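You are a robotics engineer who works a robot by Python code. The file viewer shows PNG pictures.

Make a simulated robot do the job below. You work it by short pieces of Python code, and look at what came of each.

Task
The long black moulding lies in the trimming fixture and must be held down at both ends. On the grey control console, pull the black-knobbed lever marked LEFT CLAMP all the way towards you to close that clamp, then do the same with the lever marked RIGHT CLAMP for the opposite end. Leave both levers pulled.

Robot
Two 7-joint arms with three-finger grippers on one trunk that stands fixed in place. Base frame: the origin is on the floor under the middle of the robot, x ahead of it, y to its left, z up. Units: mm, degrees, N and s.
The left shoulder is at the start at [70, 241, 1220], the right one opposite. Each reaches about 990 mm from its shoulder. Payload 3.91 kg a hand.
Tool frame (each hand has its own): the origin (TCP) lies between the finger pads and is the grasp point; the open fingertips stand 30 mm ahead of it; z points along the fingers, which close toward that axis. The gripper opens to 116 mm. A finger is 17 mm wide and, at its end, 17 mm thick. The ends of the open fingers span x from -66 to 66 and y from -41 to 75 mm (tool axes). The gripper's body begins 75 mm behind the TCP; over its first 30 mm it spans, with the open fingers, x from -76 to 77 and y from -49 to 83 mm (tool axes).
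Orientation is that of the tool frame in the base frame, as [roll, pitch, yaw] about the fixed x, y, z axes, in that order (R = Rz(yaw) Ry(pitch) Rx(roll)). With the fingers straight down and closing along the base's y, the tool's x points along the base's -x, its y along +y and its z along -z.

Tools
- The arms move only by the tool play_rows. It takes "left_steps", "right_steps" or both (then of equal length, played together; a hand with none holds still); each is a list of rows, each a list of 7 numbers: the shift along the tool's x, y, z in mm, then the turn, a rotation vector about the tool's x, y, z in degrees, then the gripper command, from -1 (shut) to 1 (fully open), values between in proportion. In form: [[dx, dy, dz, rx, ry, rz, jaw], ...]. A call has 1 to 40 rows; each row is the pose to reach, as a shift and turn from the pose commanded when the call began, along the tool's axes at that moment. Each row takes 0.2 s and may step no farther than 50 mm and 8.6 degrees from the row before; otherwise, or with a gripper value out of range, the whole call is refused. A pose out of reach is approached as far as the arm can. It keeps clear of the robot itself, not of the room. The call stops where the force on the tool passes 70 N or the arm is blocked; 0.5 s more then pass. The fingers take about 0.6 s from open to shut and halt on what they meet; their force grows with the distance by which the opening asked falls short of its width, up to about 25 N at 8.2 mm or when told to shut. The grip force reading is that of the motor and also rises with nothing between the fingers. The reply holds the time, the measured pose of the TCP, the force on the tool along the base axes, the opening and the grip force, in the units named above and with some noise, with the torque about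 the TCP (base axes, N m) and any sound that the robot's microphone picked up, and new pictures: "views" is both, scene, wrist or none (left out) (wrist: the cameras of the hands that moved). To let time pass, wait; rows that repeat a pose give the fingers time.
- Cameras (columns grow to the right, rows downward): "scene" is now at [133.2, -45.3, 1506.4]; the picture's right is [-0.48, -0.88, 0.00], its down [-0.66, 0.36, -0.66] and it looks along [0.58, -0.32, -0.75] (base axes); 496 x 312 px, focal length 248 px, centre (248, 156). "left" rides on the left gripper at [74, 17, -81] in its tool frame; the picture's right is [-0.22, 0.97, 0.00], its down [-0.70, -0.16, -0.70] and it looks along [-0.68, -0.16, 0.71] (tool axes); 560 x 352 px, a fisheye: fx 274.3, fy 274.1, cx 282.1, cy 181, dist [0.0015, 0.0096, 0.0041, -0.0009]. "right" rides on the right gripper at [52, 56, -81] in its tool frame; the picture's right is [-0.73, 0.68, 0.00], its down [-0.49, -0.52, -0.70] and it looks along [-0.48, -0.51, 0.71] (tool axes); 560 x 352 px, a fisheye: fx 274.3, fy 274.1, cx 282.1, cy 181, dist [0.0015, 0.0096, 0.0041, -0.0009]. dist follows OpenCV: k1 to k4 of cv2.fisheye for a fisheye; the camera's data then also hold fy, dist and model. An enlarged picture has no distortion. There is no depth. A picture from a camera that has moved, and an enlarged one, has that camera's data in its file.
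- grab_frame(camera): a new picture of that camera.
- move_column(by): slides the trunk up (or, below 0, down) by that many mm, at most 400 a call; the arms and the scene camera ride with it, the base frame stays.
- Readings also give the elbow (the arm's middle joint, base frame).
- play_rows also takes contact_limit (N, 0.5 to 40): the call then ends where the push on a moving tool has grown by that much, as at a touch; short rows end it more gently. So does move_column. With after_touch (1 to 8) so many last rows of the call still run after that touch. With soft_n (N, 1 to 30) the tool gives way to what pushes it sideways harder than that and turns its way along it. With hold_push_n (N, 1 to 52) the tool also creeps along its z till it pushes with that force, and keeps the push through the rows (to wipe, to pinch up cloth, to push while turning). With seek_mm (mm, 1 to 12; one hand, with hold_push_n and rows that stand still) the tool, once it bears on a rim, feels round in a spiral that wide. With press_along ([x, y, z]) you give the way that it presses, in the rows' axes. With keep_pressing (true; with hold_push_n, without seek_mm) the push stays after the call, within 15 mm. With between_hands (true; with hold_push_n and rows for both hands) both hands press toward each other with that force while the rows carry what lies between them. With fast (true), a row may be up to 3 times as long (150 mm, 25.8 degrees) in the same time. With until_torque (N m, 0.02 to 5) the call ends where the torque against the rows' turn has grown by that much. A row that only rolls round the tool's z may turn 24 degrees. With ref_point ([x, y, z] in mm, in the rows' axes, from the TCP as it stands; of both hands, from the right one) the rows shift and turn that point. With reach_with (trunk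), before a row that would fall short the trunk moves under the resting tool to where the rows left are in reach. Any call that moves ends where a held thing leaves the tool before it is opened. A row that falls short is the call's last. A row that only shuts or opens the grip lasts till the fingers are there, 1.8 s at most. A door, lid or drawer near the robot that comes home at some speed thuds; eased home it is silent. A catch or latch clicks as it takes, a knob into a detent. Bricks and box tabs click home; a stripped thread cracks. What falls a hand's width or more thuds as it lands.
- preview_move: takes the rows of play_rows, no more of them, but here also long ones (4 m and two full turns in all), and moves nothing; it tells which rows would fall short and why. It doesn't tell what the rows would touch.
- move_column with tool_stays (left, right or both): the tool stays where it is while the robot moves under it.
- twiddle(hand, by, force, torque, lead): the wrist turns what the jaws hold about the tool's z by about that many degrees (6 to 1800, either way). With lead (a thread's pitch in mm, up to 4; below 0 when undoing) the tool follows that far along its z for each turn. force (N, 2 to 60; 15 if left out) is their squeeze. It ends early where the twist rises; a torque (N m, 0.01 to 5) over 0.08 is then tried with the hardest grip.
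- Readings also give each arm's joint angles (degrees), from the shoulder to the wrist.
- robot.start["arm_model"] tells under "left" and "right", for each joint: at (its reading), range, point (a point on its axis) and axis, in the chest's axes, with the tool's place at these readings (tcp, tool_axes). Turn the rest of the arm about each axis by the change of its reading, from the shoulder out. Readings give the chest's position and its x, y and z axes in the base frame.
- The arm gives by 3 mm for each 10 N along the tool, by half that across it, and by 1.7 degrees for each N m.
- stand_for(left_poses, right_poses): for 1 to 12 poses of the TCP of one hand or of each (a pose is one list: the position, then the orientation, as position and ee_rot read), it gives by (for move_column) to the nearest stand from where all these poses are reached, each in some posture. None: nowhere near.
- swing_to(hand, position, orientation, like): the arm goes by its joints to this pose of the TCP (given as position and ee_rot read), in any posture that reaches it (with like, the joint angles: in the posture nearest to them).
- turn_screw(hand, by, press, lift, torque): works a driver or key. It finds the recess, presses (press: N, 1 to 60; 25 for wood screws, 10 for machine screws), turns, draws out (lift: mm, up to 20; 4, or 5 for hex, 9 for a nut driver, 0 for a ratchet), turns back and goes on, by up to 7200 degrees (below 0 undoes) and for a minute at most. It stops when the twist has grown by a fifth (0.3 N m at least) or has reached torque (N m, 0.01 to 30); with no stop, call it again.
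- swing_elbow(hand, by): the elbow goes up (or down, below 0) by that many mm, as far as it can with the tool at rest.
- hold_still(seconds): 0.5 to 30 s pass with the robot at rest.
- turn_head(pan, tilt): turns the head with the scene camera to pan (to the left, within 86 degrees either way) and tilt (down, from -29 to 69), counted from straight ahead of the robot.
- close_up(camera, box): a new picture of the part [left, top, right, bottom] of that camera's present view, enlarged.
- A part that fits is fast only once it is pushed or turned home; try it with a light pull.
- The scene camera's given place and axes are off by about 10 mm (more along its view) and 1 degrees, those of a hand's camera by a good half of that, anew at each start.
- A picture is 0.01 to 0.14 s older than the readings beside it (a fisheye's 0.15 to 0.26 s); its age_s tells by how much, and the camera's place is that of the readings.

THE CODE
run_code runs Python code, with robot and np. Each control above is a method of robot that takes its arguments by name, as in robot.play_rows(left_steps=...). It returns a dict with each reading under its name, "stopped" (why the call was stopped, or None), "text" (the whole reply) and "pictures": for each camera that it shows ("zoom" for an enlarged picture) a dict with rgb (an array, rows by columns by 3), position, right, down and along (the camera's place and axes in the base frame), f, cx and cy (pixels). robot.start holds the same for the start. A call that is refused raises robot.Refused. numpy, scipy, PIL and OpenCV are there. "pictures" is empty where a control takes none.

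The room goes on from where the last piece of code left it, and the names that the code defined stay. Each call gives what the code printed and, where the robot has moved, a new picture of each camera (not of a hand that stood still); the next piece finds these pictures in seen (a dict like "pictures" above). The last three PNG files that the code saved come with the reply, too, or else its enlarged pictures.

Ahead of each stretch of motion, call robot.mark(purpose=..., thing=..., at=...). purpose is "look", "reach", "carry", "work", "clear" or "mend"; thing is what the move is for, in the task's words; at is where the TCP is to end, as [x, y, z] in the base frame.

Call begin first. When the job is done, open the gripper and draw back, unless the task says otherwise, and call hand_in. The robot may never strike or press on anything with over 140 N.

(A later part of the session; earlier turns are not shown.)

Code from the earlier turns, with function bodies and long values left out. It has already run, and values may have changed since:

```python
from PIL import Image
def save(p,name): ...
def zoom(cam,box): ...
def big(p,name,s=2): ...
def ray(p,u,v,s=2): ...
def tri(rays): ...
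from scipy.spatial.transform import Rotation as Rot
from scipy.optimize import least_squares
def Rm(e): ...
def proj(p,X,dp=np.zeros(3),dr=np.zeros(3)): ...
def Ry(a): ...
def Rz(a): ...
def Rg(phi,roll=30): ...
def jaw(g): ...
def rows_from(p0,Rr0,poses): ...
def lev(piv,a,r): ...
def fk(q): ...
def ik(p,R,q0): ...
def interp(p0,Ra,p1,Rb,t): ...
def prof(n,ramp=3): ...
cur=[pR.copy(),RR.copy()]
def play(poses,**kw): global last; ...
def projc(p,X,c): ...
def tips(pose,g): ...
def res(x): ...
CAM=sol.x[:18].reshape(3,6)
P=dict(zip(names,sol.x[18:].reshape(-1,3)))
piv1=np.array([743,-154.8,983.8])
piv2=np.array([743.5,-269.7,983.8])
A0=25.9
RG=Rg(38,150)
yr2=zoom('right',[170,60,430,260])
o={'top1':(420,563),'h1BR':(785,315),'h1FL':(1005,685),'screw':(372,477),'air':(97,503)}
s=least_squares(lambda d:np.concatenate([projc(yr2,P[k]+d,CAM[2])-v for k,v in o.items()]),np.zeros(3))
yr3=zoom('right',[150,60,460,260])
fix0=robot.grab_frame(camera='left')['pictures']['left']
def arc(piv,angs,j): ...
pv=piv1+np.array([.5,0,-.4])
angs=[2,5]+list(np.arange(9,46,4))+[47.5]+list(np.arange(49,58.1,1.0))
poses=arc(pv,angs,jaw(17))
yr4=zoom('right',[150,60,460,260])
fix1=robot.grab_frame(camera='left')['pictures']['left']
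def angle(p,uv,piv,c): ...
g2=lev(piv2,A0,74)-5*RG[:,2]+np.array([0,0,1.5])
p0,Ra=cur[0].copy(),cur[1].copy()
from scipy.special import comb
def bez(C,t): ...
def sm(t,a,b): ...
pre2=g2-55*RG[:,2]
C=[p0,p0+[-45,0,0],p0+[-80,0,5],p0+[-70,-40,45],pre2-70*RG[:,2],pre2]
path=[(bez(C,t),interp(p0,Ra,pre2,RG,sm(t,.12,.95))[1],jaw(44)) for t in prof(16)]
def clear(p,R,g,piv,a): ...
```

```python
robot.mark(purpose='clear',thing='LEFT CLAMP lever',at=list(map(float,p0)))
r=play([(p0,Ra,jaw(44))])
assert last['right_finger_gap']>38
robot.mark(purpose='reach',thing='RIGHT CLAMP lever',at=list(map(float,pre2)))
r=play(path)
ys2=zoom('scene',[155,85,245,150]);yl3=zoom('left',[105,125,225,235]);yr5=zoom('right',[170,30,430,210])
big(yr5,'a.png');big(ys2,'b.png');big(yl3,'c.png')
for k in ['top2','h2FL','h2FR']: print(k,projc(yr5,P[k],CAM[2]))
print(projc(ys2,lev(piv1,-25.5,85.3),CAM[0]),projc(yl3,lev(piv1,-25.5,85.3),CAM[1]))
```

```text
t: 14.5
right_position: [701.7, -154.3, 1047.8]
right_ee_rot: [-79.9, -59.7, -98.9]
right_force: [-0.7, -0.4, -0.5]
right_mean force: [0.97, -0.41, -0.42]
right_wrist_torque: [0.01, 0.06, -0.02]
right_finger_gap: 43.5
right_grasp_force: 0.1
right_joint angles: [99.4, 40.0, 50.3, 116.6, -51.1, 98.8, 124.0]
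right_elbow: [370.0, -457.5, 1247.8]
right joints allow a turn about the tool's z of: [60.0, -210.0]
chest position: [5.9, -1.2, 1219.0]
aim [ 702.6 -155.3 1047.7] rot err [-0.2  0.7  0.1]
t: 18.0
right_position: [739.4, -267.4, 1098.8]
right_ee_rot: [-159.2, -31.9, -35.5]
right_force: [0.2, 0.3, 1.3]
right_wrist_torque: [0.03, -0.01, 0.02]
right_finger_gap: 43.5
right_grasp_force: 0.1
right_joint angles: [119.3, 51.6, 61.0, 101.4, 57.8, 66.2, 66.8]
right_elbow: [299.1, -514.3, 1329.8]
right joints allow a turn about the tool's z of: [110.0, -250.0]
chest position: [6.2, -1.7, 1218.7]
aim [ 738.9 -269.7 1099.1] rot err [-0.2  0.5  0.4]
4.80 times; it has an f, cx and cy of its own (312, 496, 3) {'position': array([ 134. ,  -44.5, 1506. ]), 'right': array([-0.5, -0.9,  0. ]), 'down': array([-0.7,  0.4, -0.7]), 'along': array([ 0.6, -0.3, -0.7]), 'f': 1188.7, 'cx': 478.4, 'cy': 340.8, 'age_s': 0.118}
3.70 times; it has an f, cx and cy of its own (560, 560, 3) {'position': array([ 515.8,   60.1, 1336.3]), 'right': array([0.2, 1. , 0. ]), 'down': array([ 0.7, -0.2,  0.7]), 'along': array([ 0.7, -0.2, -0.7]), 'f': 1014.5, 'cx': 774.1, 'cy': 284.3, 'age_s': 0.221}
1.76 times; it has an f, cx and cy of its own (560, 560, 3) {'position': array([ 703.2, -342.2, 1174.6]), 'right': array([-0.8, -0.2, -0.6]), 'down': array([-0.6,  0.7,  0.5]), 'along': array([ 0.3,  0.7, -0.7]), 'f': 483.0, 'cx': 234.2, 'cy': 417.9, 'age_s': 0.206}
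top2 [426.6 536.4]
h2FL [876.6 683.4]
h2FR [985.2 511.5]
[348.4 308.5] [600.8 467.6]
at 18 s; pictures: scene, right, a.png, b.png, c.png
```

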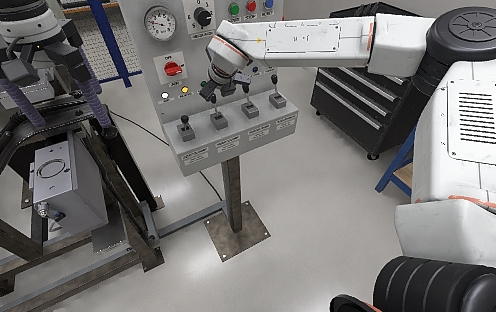

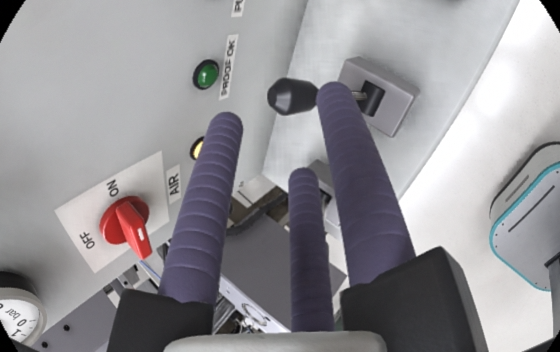

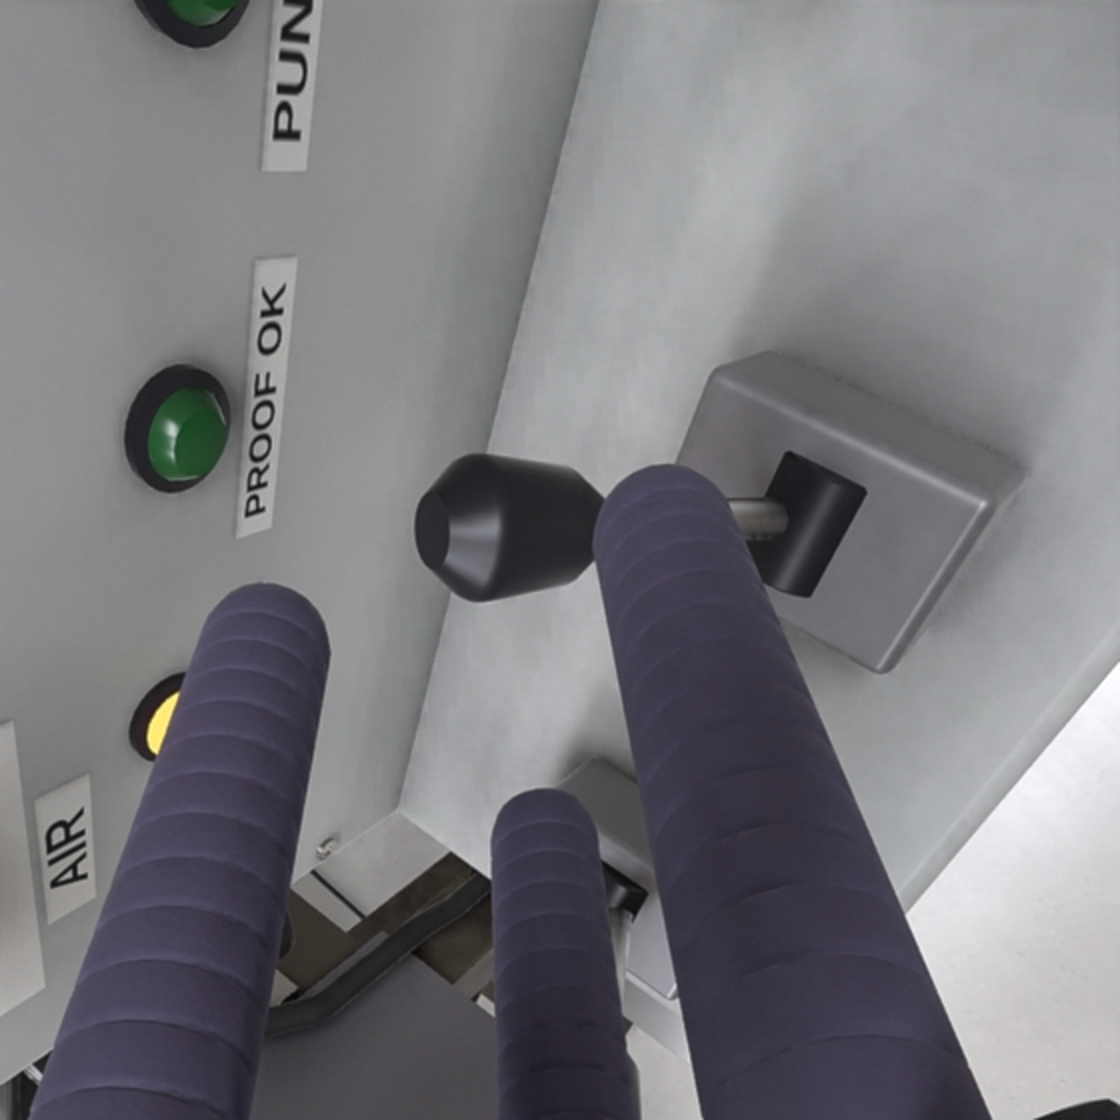

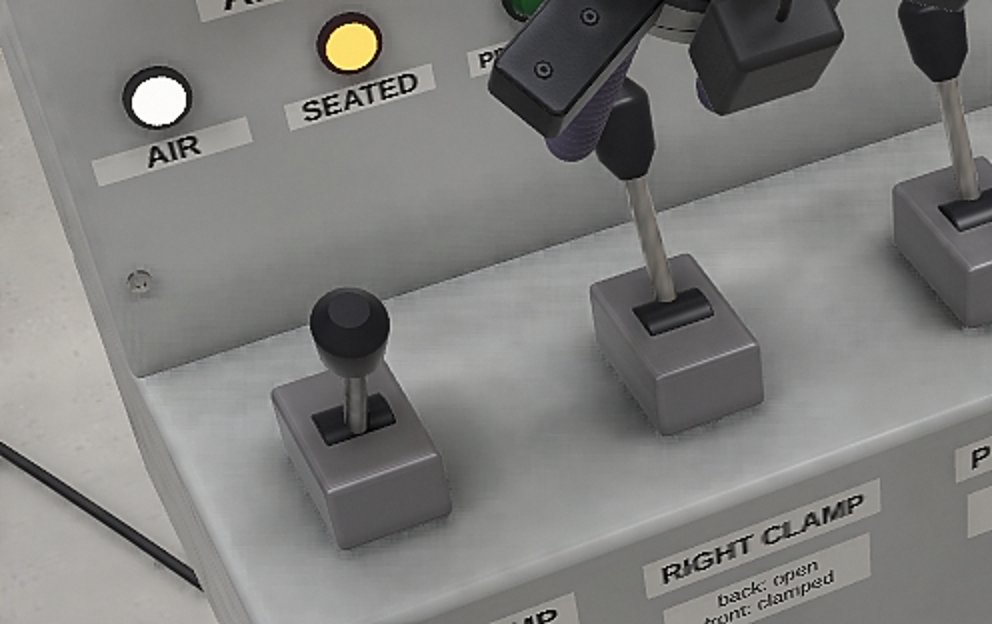

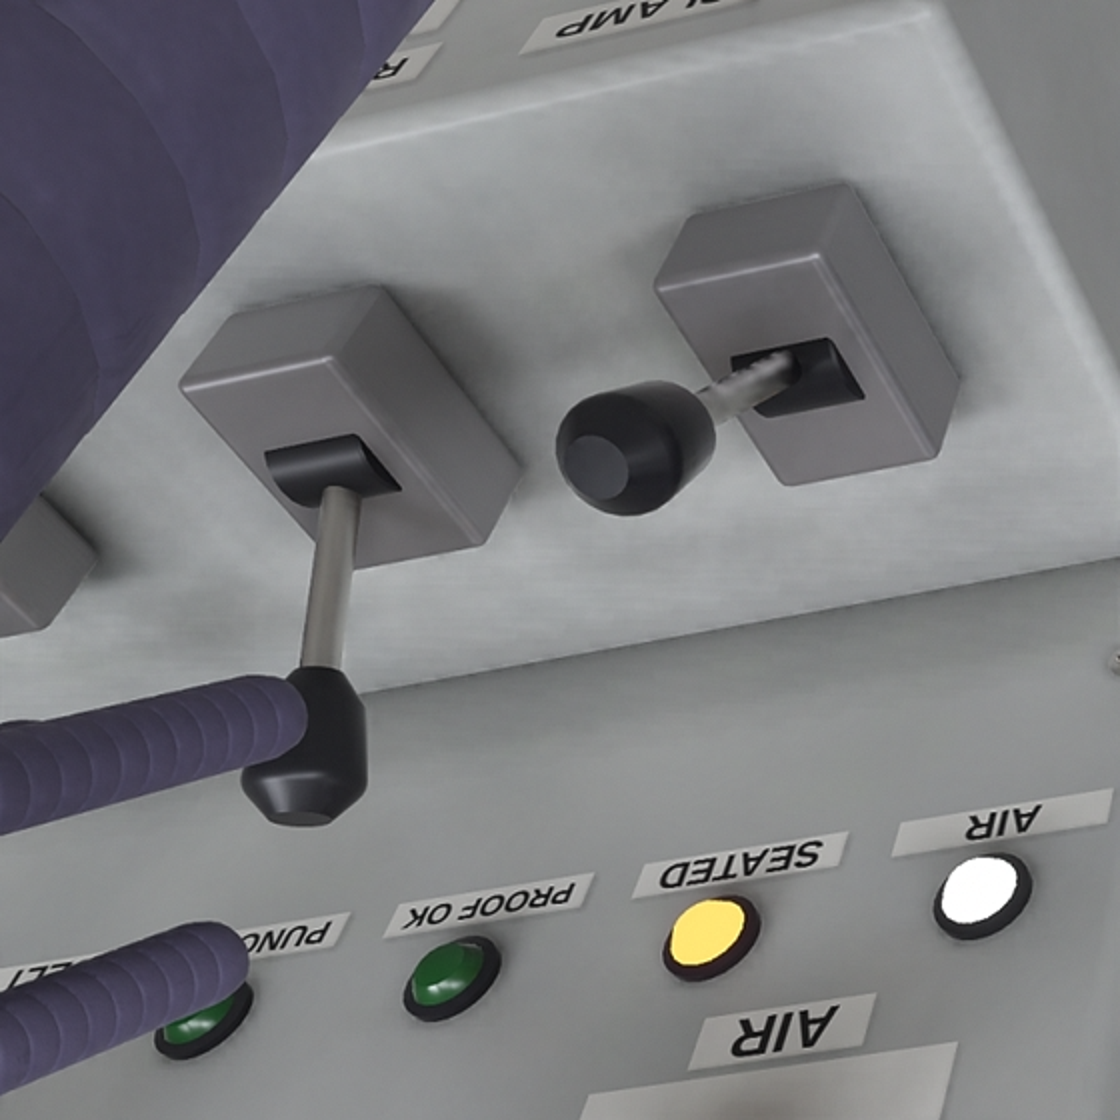

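```python
cur[0]=np.array([739.2,-267.7,1098.9]);cur[1]=Rot.from_rotvec([-.15,.4,.3],degrees=True).as_matrix()@RG
g2=g2+np.array([0,-.3,0])
robot.mark(purpose='reach',thing='RIGHT CLAMP lever',at=list(map(float,g2)))
r=play([(*interp(cur[0],cur[1],g2,RG,t),jaw(39)) for t in prof(6)]+[(g2,RG,jaw(17))]*2)
assert 22<last['right_finger_gap']<30 and np.linalg.norm(last['right_force'])<10 and not last['stopped']
pv=piv2+np.array([.3,0,-.4])
angs=[2,5]+list(np.arange(9,46,4))+[48,50]+list(np.arange(51,60.1,1.0))
poses=arc(pv,angs,jaw(17))
robot.mark(purpose='work',thing='RIGHT CLAMP lever',at=list(map(float,arc(pv,[54],0)[0][0])))
r=play(poses,contact_limit=13)
print('turned',Rot.from_matrix(Rm(last['right_ee_rot'])@RG.T).as_rotvec(degrees=True))
yr6=zoom('right',[150,60,460,260]);big(yr6,'a.png')
fix2=robot.grab_frame(camera='left')['pictures']['left'];big(fix2,'b.png')
print(projc(yr6,lev(piv2,-25.5,85.3),CAM[2]))
```

```text
t: 20.4
right_position: [772.3, -269.1, 1054.9]
right_ee_rot: [-159.0, -32.2, -35.8]
right_force: [1.0, 1.8, 0.2]
right_mean force: [0.37, 1.36, 0.52]
right_wrist_torque: [-0.03, -0.04, -0.03]
right_finger_gap: 25.5
right_grasp_force: 22.9
right_joint angles: [113.5, 48.3, 60.7, 95.4, 56.6, 61.0, 69.1]
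right_elbow: [320.9, -494.8, 1310.8]
right joints allow a turn about the tool's z of: [110.0, -250.0]
chest position: [6.5, -1.5, 1218.6]
aim [ 772.7 -270.  1055.8] rot err [-0.2  0.2  0.2]
t: 25.9
right_position: [703.1, -270.1, 1047.9]
right_ee_rot: [-77.4, -59.4, -100.7]
right_force: [3.3, 2.9, -4.4]
right_wrist_torque: [-0.01, -0.05, -0.03]
right_finger_gap: 25.5
right_grasp_force: 22.8
right_joint angles: [89.7, 61.7, 60.9, 117.6, -57.7, 77.7, 130.1]
right_elbow: [270.6, -552.1, 1202.9]
right joints allow a turn about the tool's z of: [40.0, -360.0]
chest position: [5.2, -1.3, 1219.0]
heard: click
stopped in row 24 (right hand): the force on the tool changed by as much as was asked; the commanded pose now lies on the row's line, as far along as the tool got
aim [ 695.6 -270.  1044.7] rot err [-0.   1.6  0.2]
turned [  0.1 -58.4   0.2]
1.48 times; it has an f, cx and cy of its own (560, 560, 3) {'position': array([ 620.5, -345.9, 1056.3]), 'right': array([ 0.1, -0.2, -1. ]), 'down': array([-0.7,  0.7, -0.2]), 'along': array([ 0.7,  0.7, -0.1]), 'f': 405.5, 'cx': 227.8, 'cy': 322.4, 'age_s': 0.225}
[395.4 578.5]
at 26 s; pictures: scene, right, a.png, b.png
```

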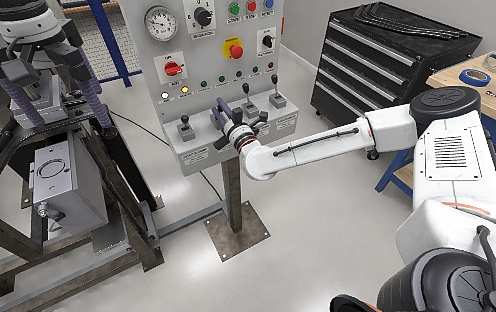

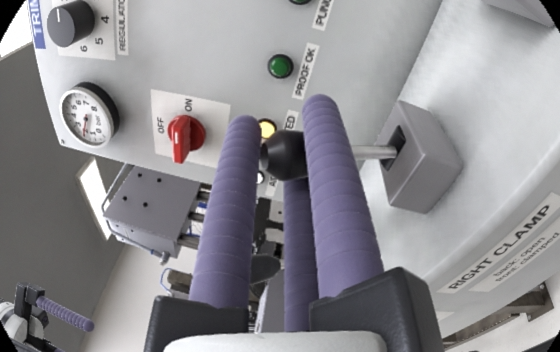

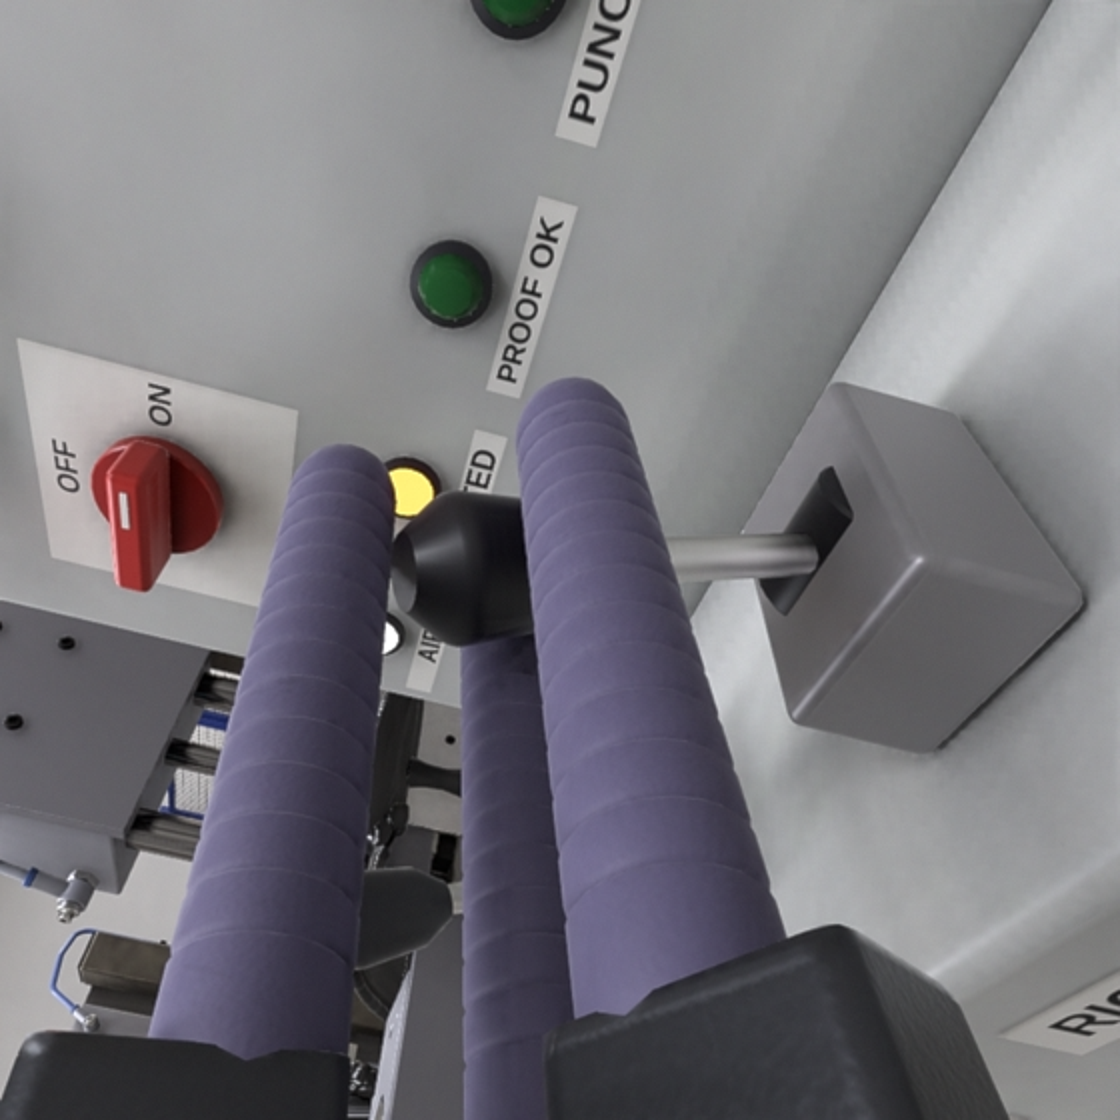

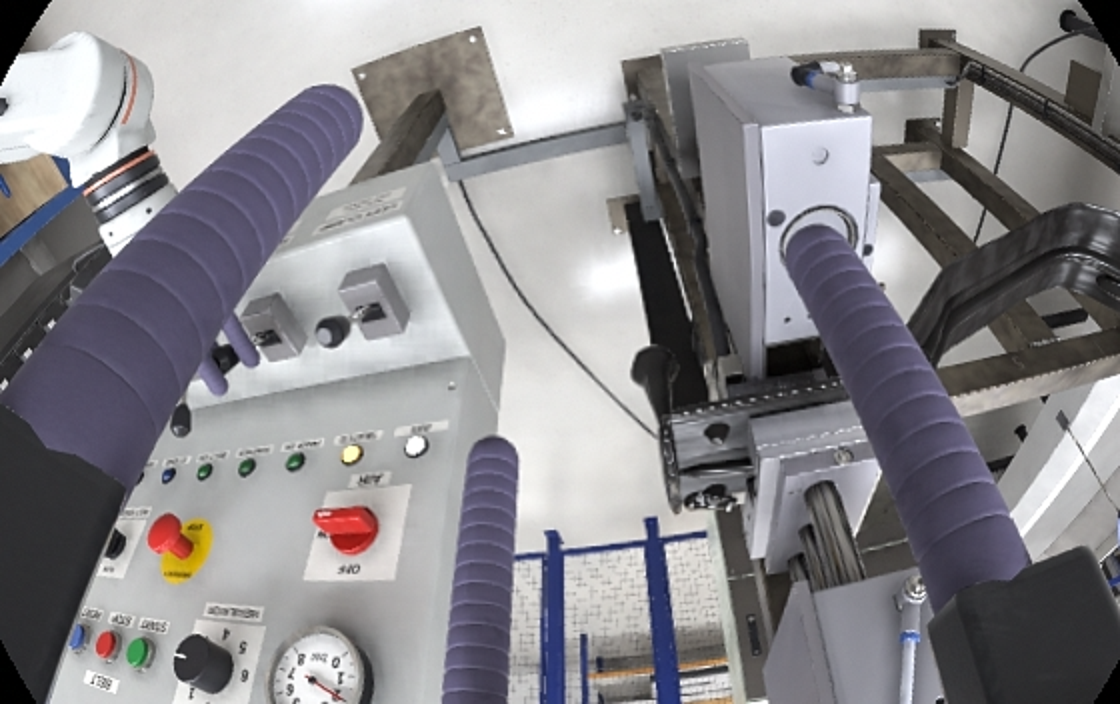

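```python
p0,Ra=cur[0].copy(),cur[1].copy()
end=p0+np.array([-115,-15,50]);C=[p0,p0+[-50,0,0],p0+[-95,0,10],end]
path=[(p0,Ra,jaw(46))]+[(bez(C,t),Ry(15*sm(t,.2,1))@Ra,jaw(46+70*min(1,1.3*t))) for t in prof(8)]
pr=robot.preview_move(right_steps=rows_from(p0,Ra,path))['text'];print(pr)
assert 'every row is in reach' in pr
robot.mark(purpose='clear',thing='RIGHT CLAMP lever',at=list(map(float,end)))
r=play(path)
e1=zoom('scene',[155,60,305,165]);e2=zoom('left',[80,115,225,235]);e3=zoom('left',[310,170,470,340])
big(e1,'a.png');big(e2,'b.png');big(e3,'c.png')
for pv in (piv1,piv2): print(projc(e1,lev(pv,-25.5,85.3),CAM[0]),projc(e2,lev(pv,-25.5,85.3),CAM[1]))
```

```text
every row is in reach
t: 28.8
right_position: [587.4, -285.5, 1097.9]
right_ee_rot: [-106.2, -59.1, -76.1]
right_force: [0.3, -0.9, -0.8]
right_wrist_torque: [0.0, -0.01, 0.0]
right_finger_gap: 115.4
right_grasp_force: 0.0
right_joint angles: [101.9, 81.9, 60.5, 142.5, -30.4, 71.4, 109.4]
right_elbow: [152.4, -602.8, 1218.9]
right joints allow a turn about the tool's z of: [60.0, -360.0]
chest position: [3.9, -1.7, 1219.8]
aim [ 588.1 -285.1 1097.9] rot err [-0.2 -0.4 -0.3]
2.97 times; it has an f, cx and cy of its own (312, 496, 3) {'position': array([ 132.4,  -45. , 1506.1]), 'right': array([-0.5, -0.9,  0. ]), 'down': array([-0.7,  0.4, -0.7]), 'along': array([ 0.6, -0.3, -0.7]), 'f': 735.9, 'cx': 301.5, 'cy': 285.3, 'age_s': 0.117}
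2.86 times; it has an f, cx and cy of its own (560, 560, 3) {'position': array([ 515.4,   59.6, 1336.4]), 'right': array([0.2, 1. , 0. ]), 'down': array([ 0.7, -0.2,  0.7]), 'along': array([ 0.7, -0.2, -0.7]), 'f': 785.6, 'cx': 725.7, 'cy': 302.1, 'age_s': 0.22}
2.42 times; it has an f, cx and cy of its own (560, 560, 3) {'position': array([ 515.4,   59.6, 1336.4]), 'right': array([0.2, 1. , 0. ]), 'down': array([ 0.7, -0.2,  0.7]), 'along': array([ 0.7, -0.2, -0.7]), 'f': 662.9, 'cx': -66.2, 'cy': 31.3, 'age_s': 0.22}
[225.1 339.7] [721.  526.8]
[442.9 270. ] [295.9 609.6]
at 29 s; pictures: scene, right, a.png, b.png, c.png
```

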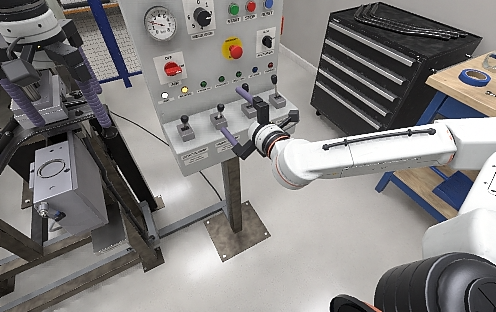

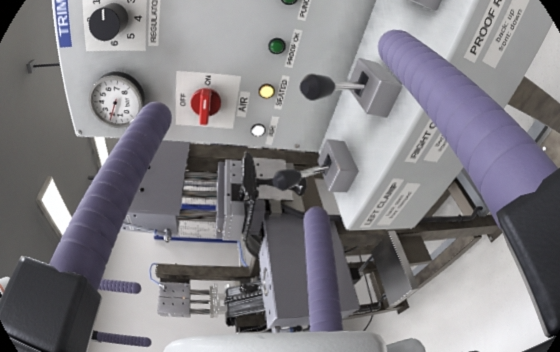

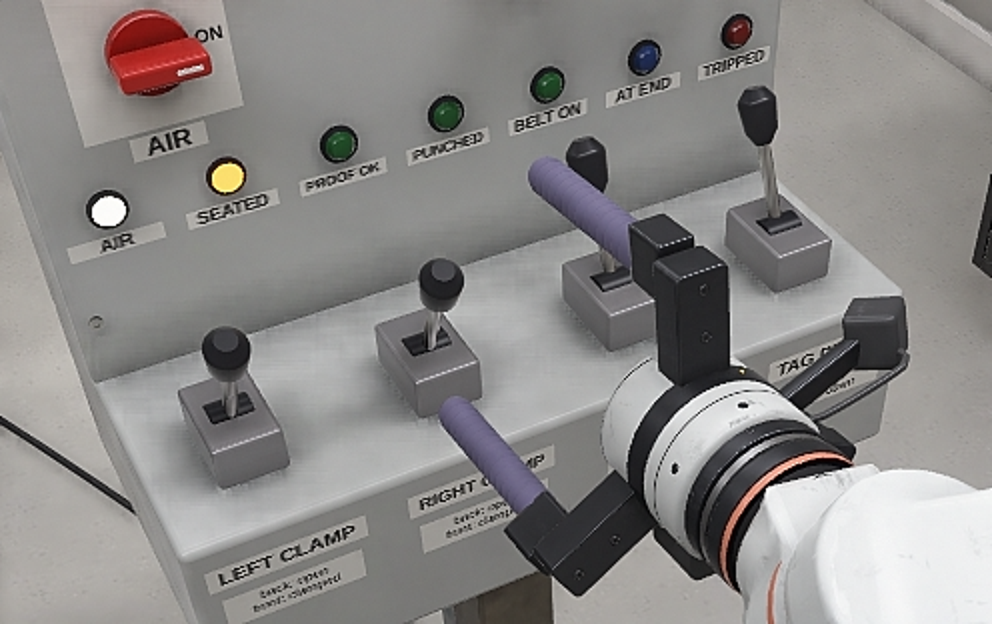

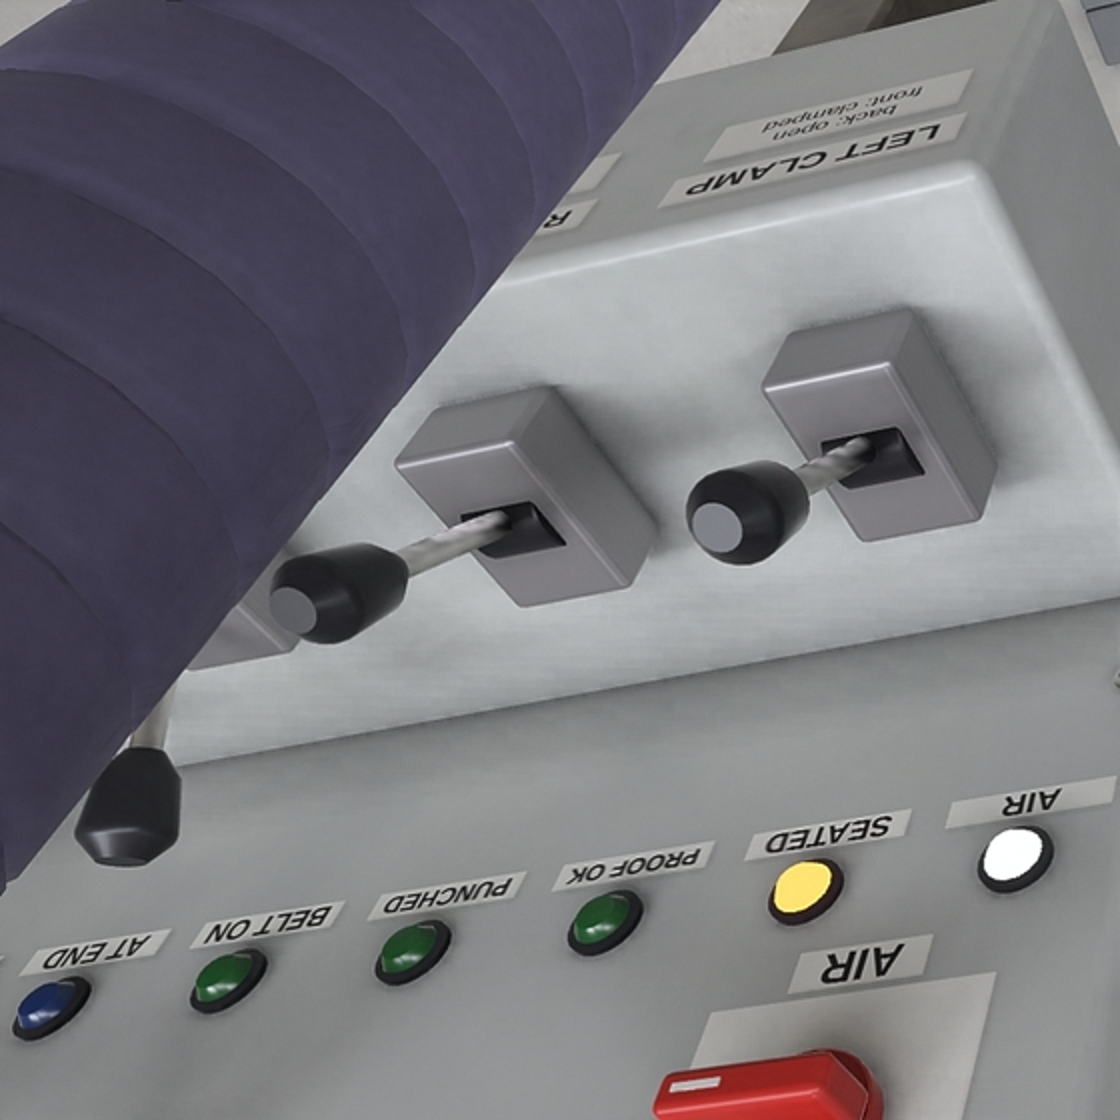

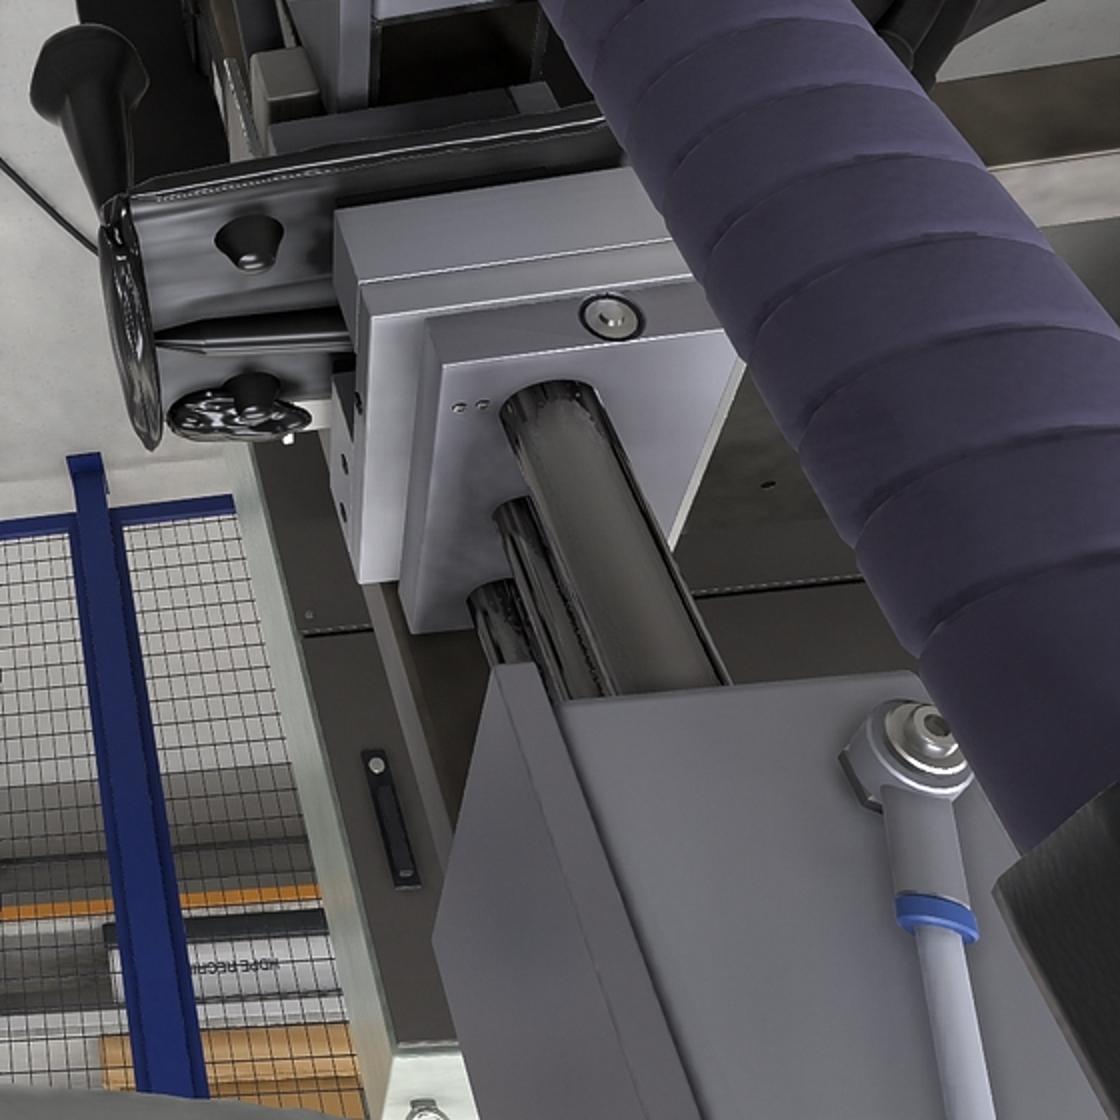

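```python
e4=zoom('right',[140,150,310,335])
Image.fromarray(e4['rgb'].astype('uint8')).resize((1120,1120),Image.BICUBIC).rotate(-90).save('a.png')
```

```text
2.48 times; it has an f, cx and cy of its own (560, 560, 3) {'position': array([ 508.5, -361.4, 1127.7]), 'right': array([-0.1, -0.2, -1. ]), 'down': array([-0.7,  0.7, -0.1]), 'along': array([ 0.7,  0.7, -0.3]), 'f': 679.1, 'cx': 460.1, 'cy': 84.7, 'age_s': 0.205}
at 29 s; pictures: a.png
```

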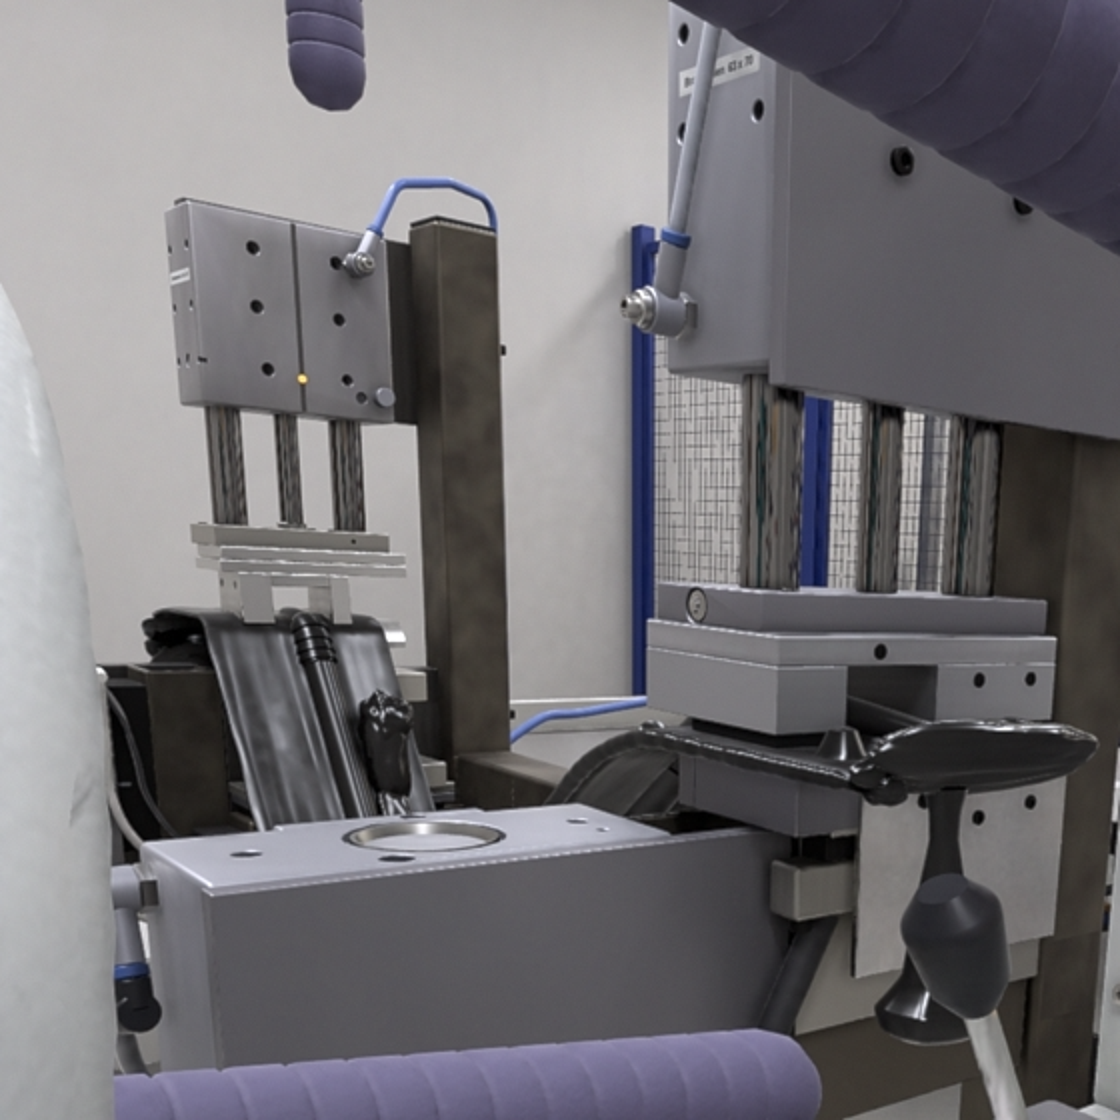

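Request:
hand_in()

```text
Handed in.
```

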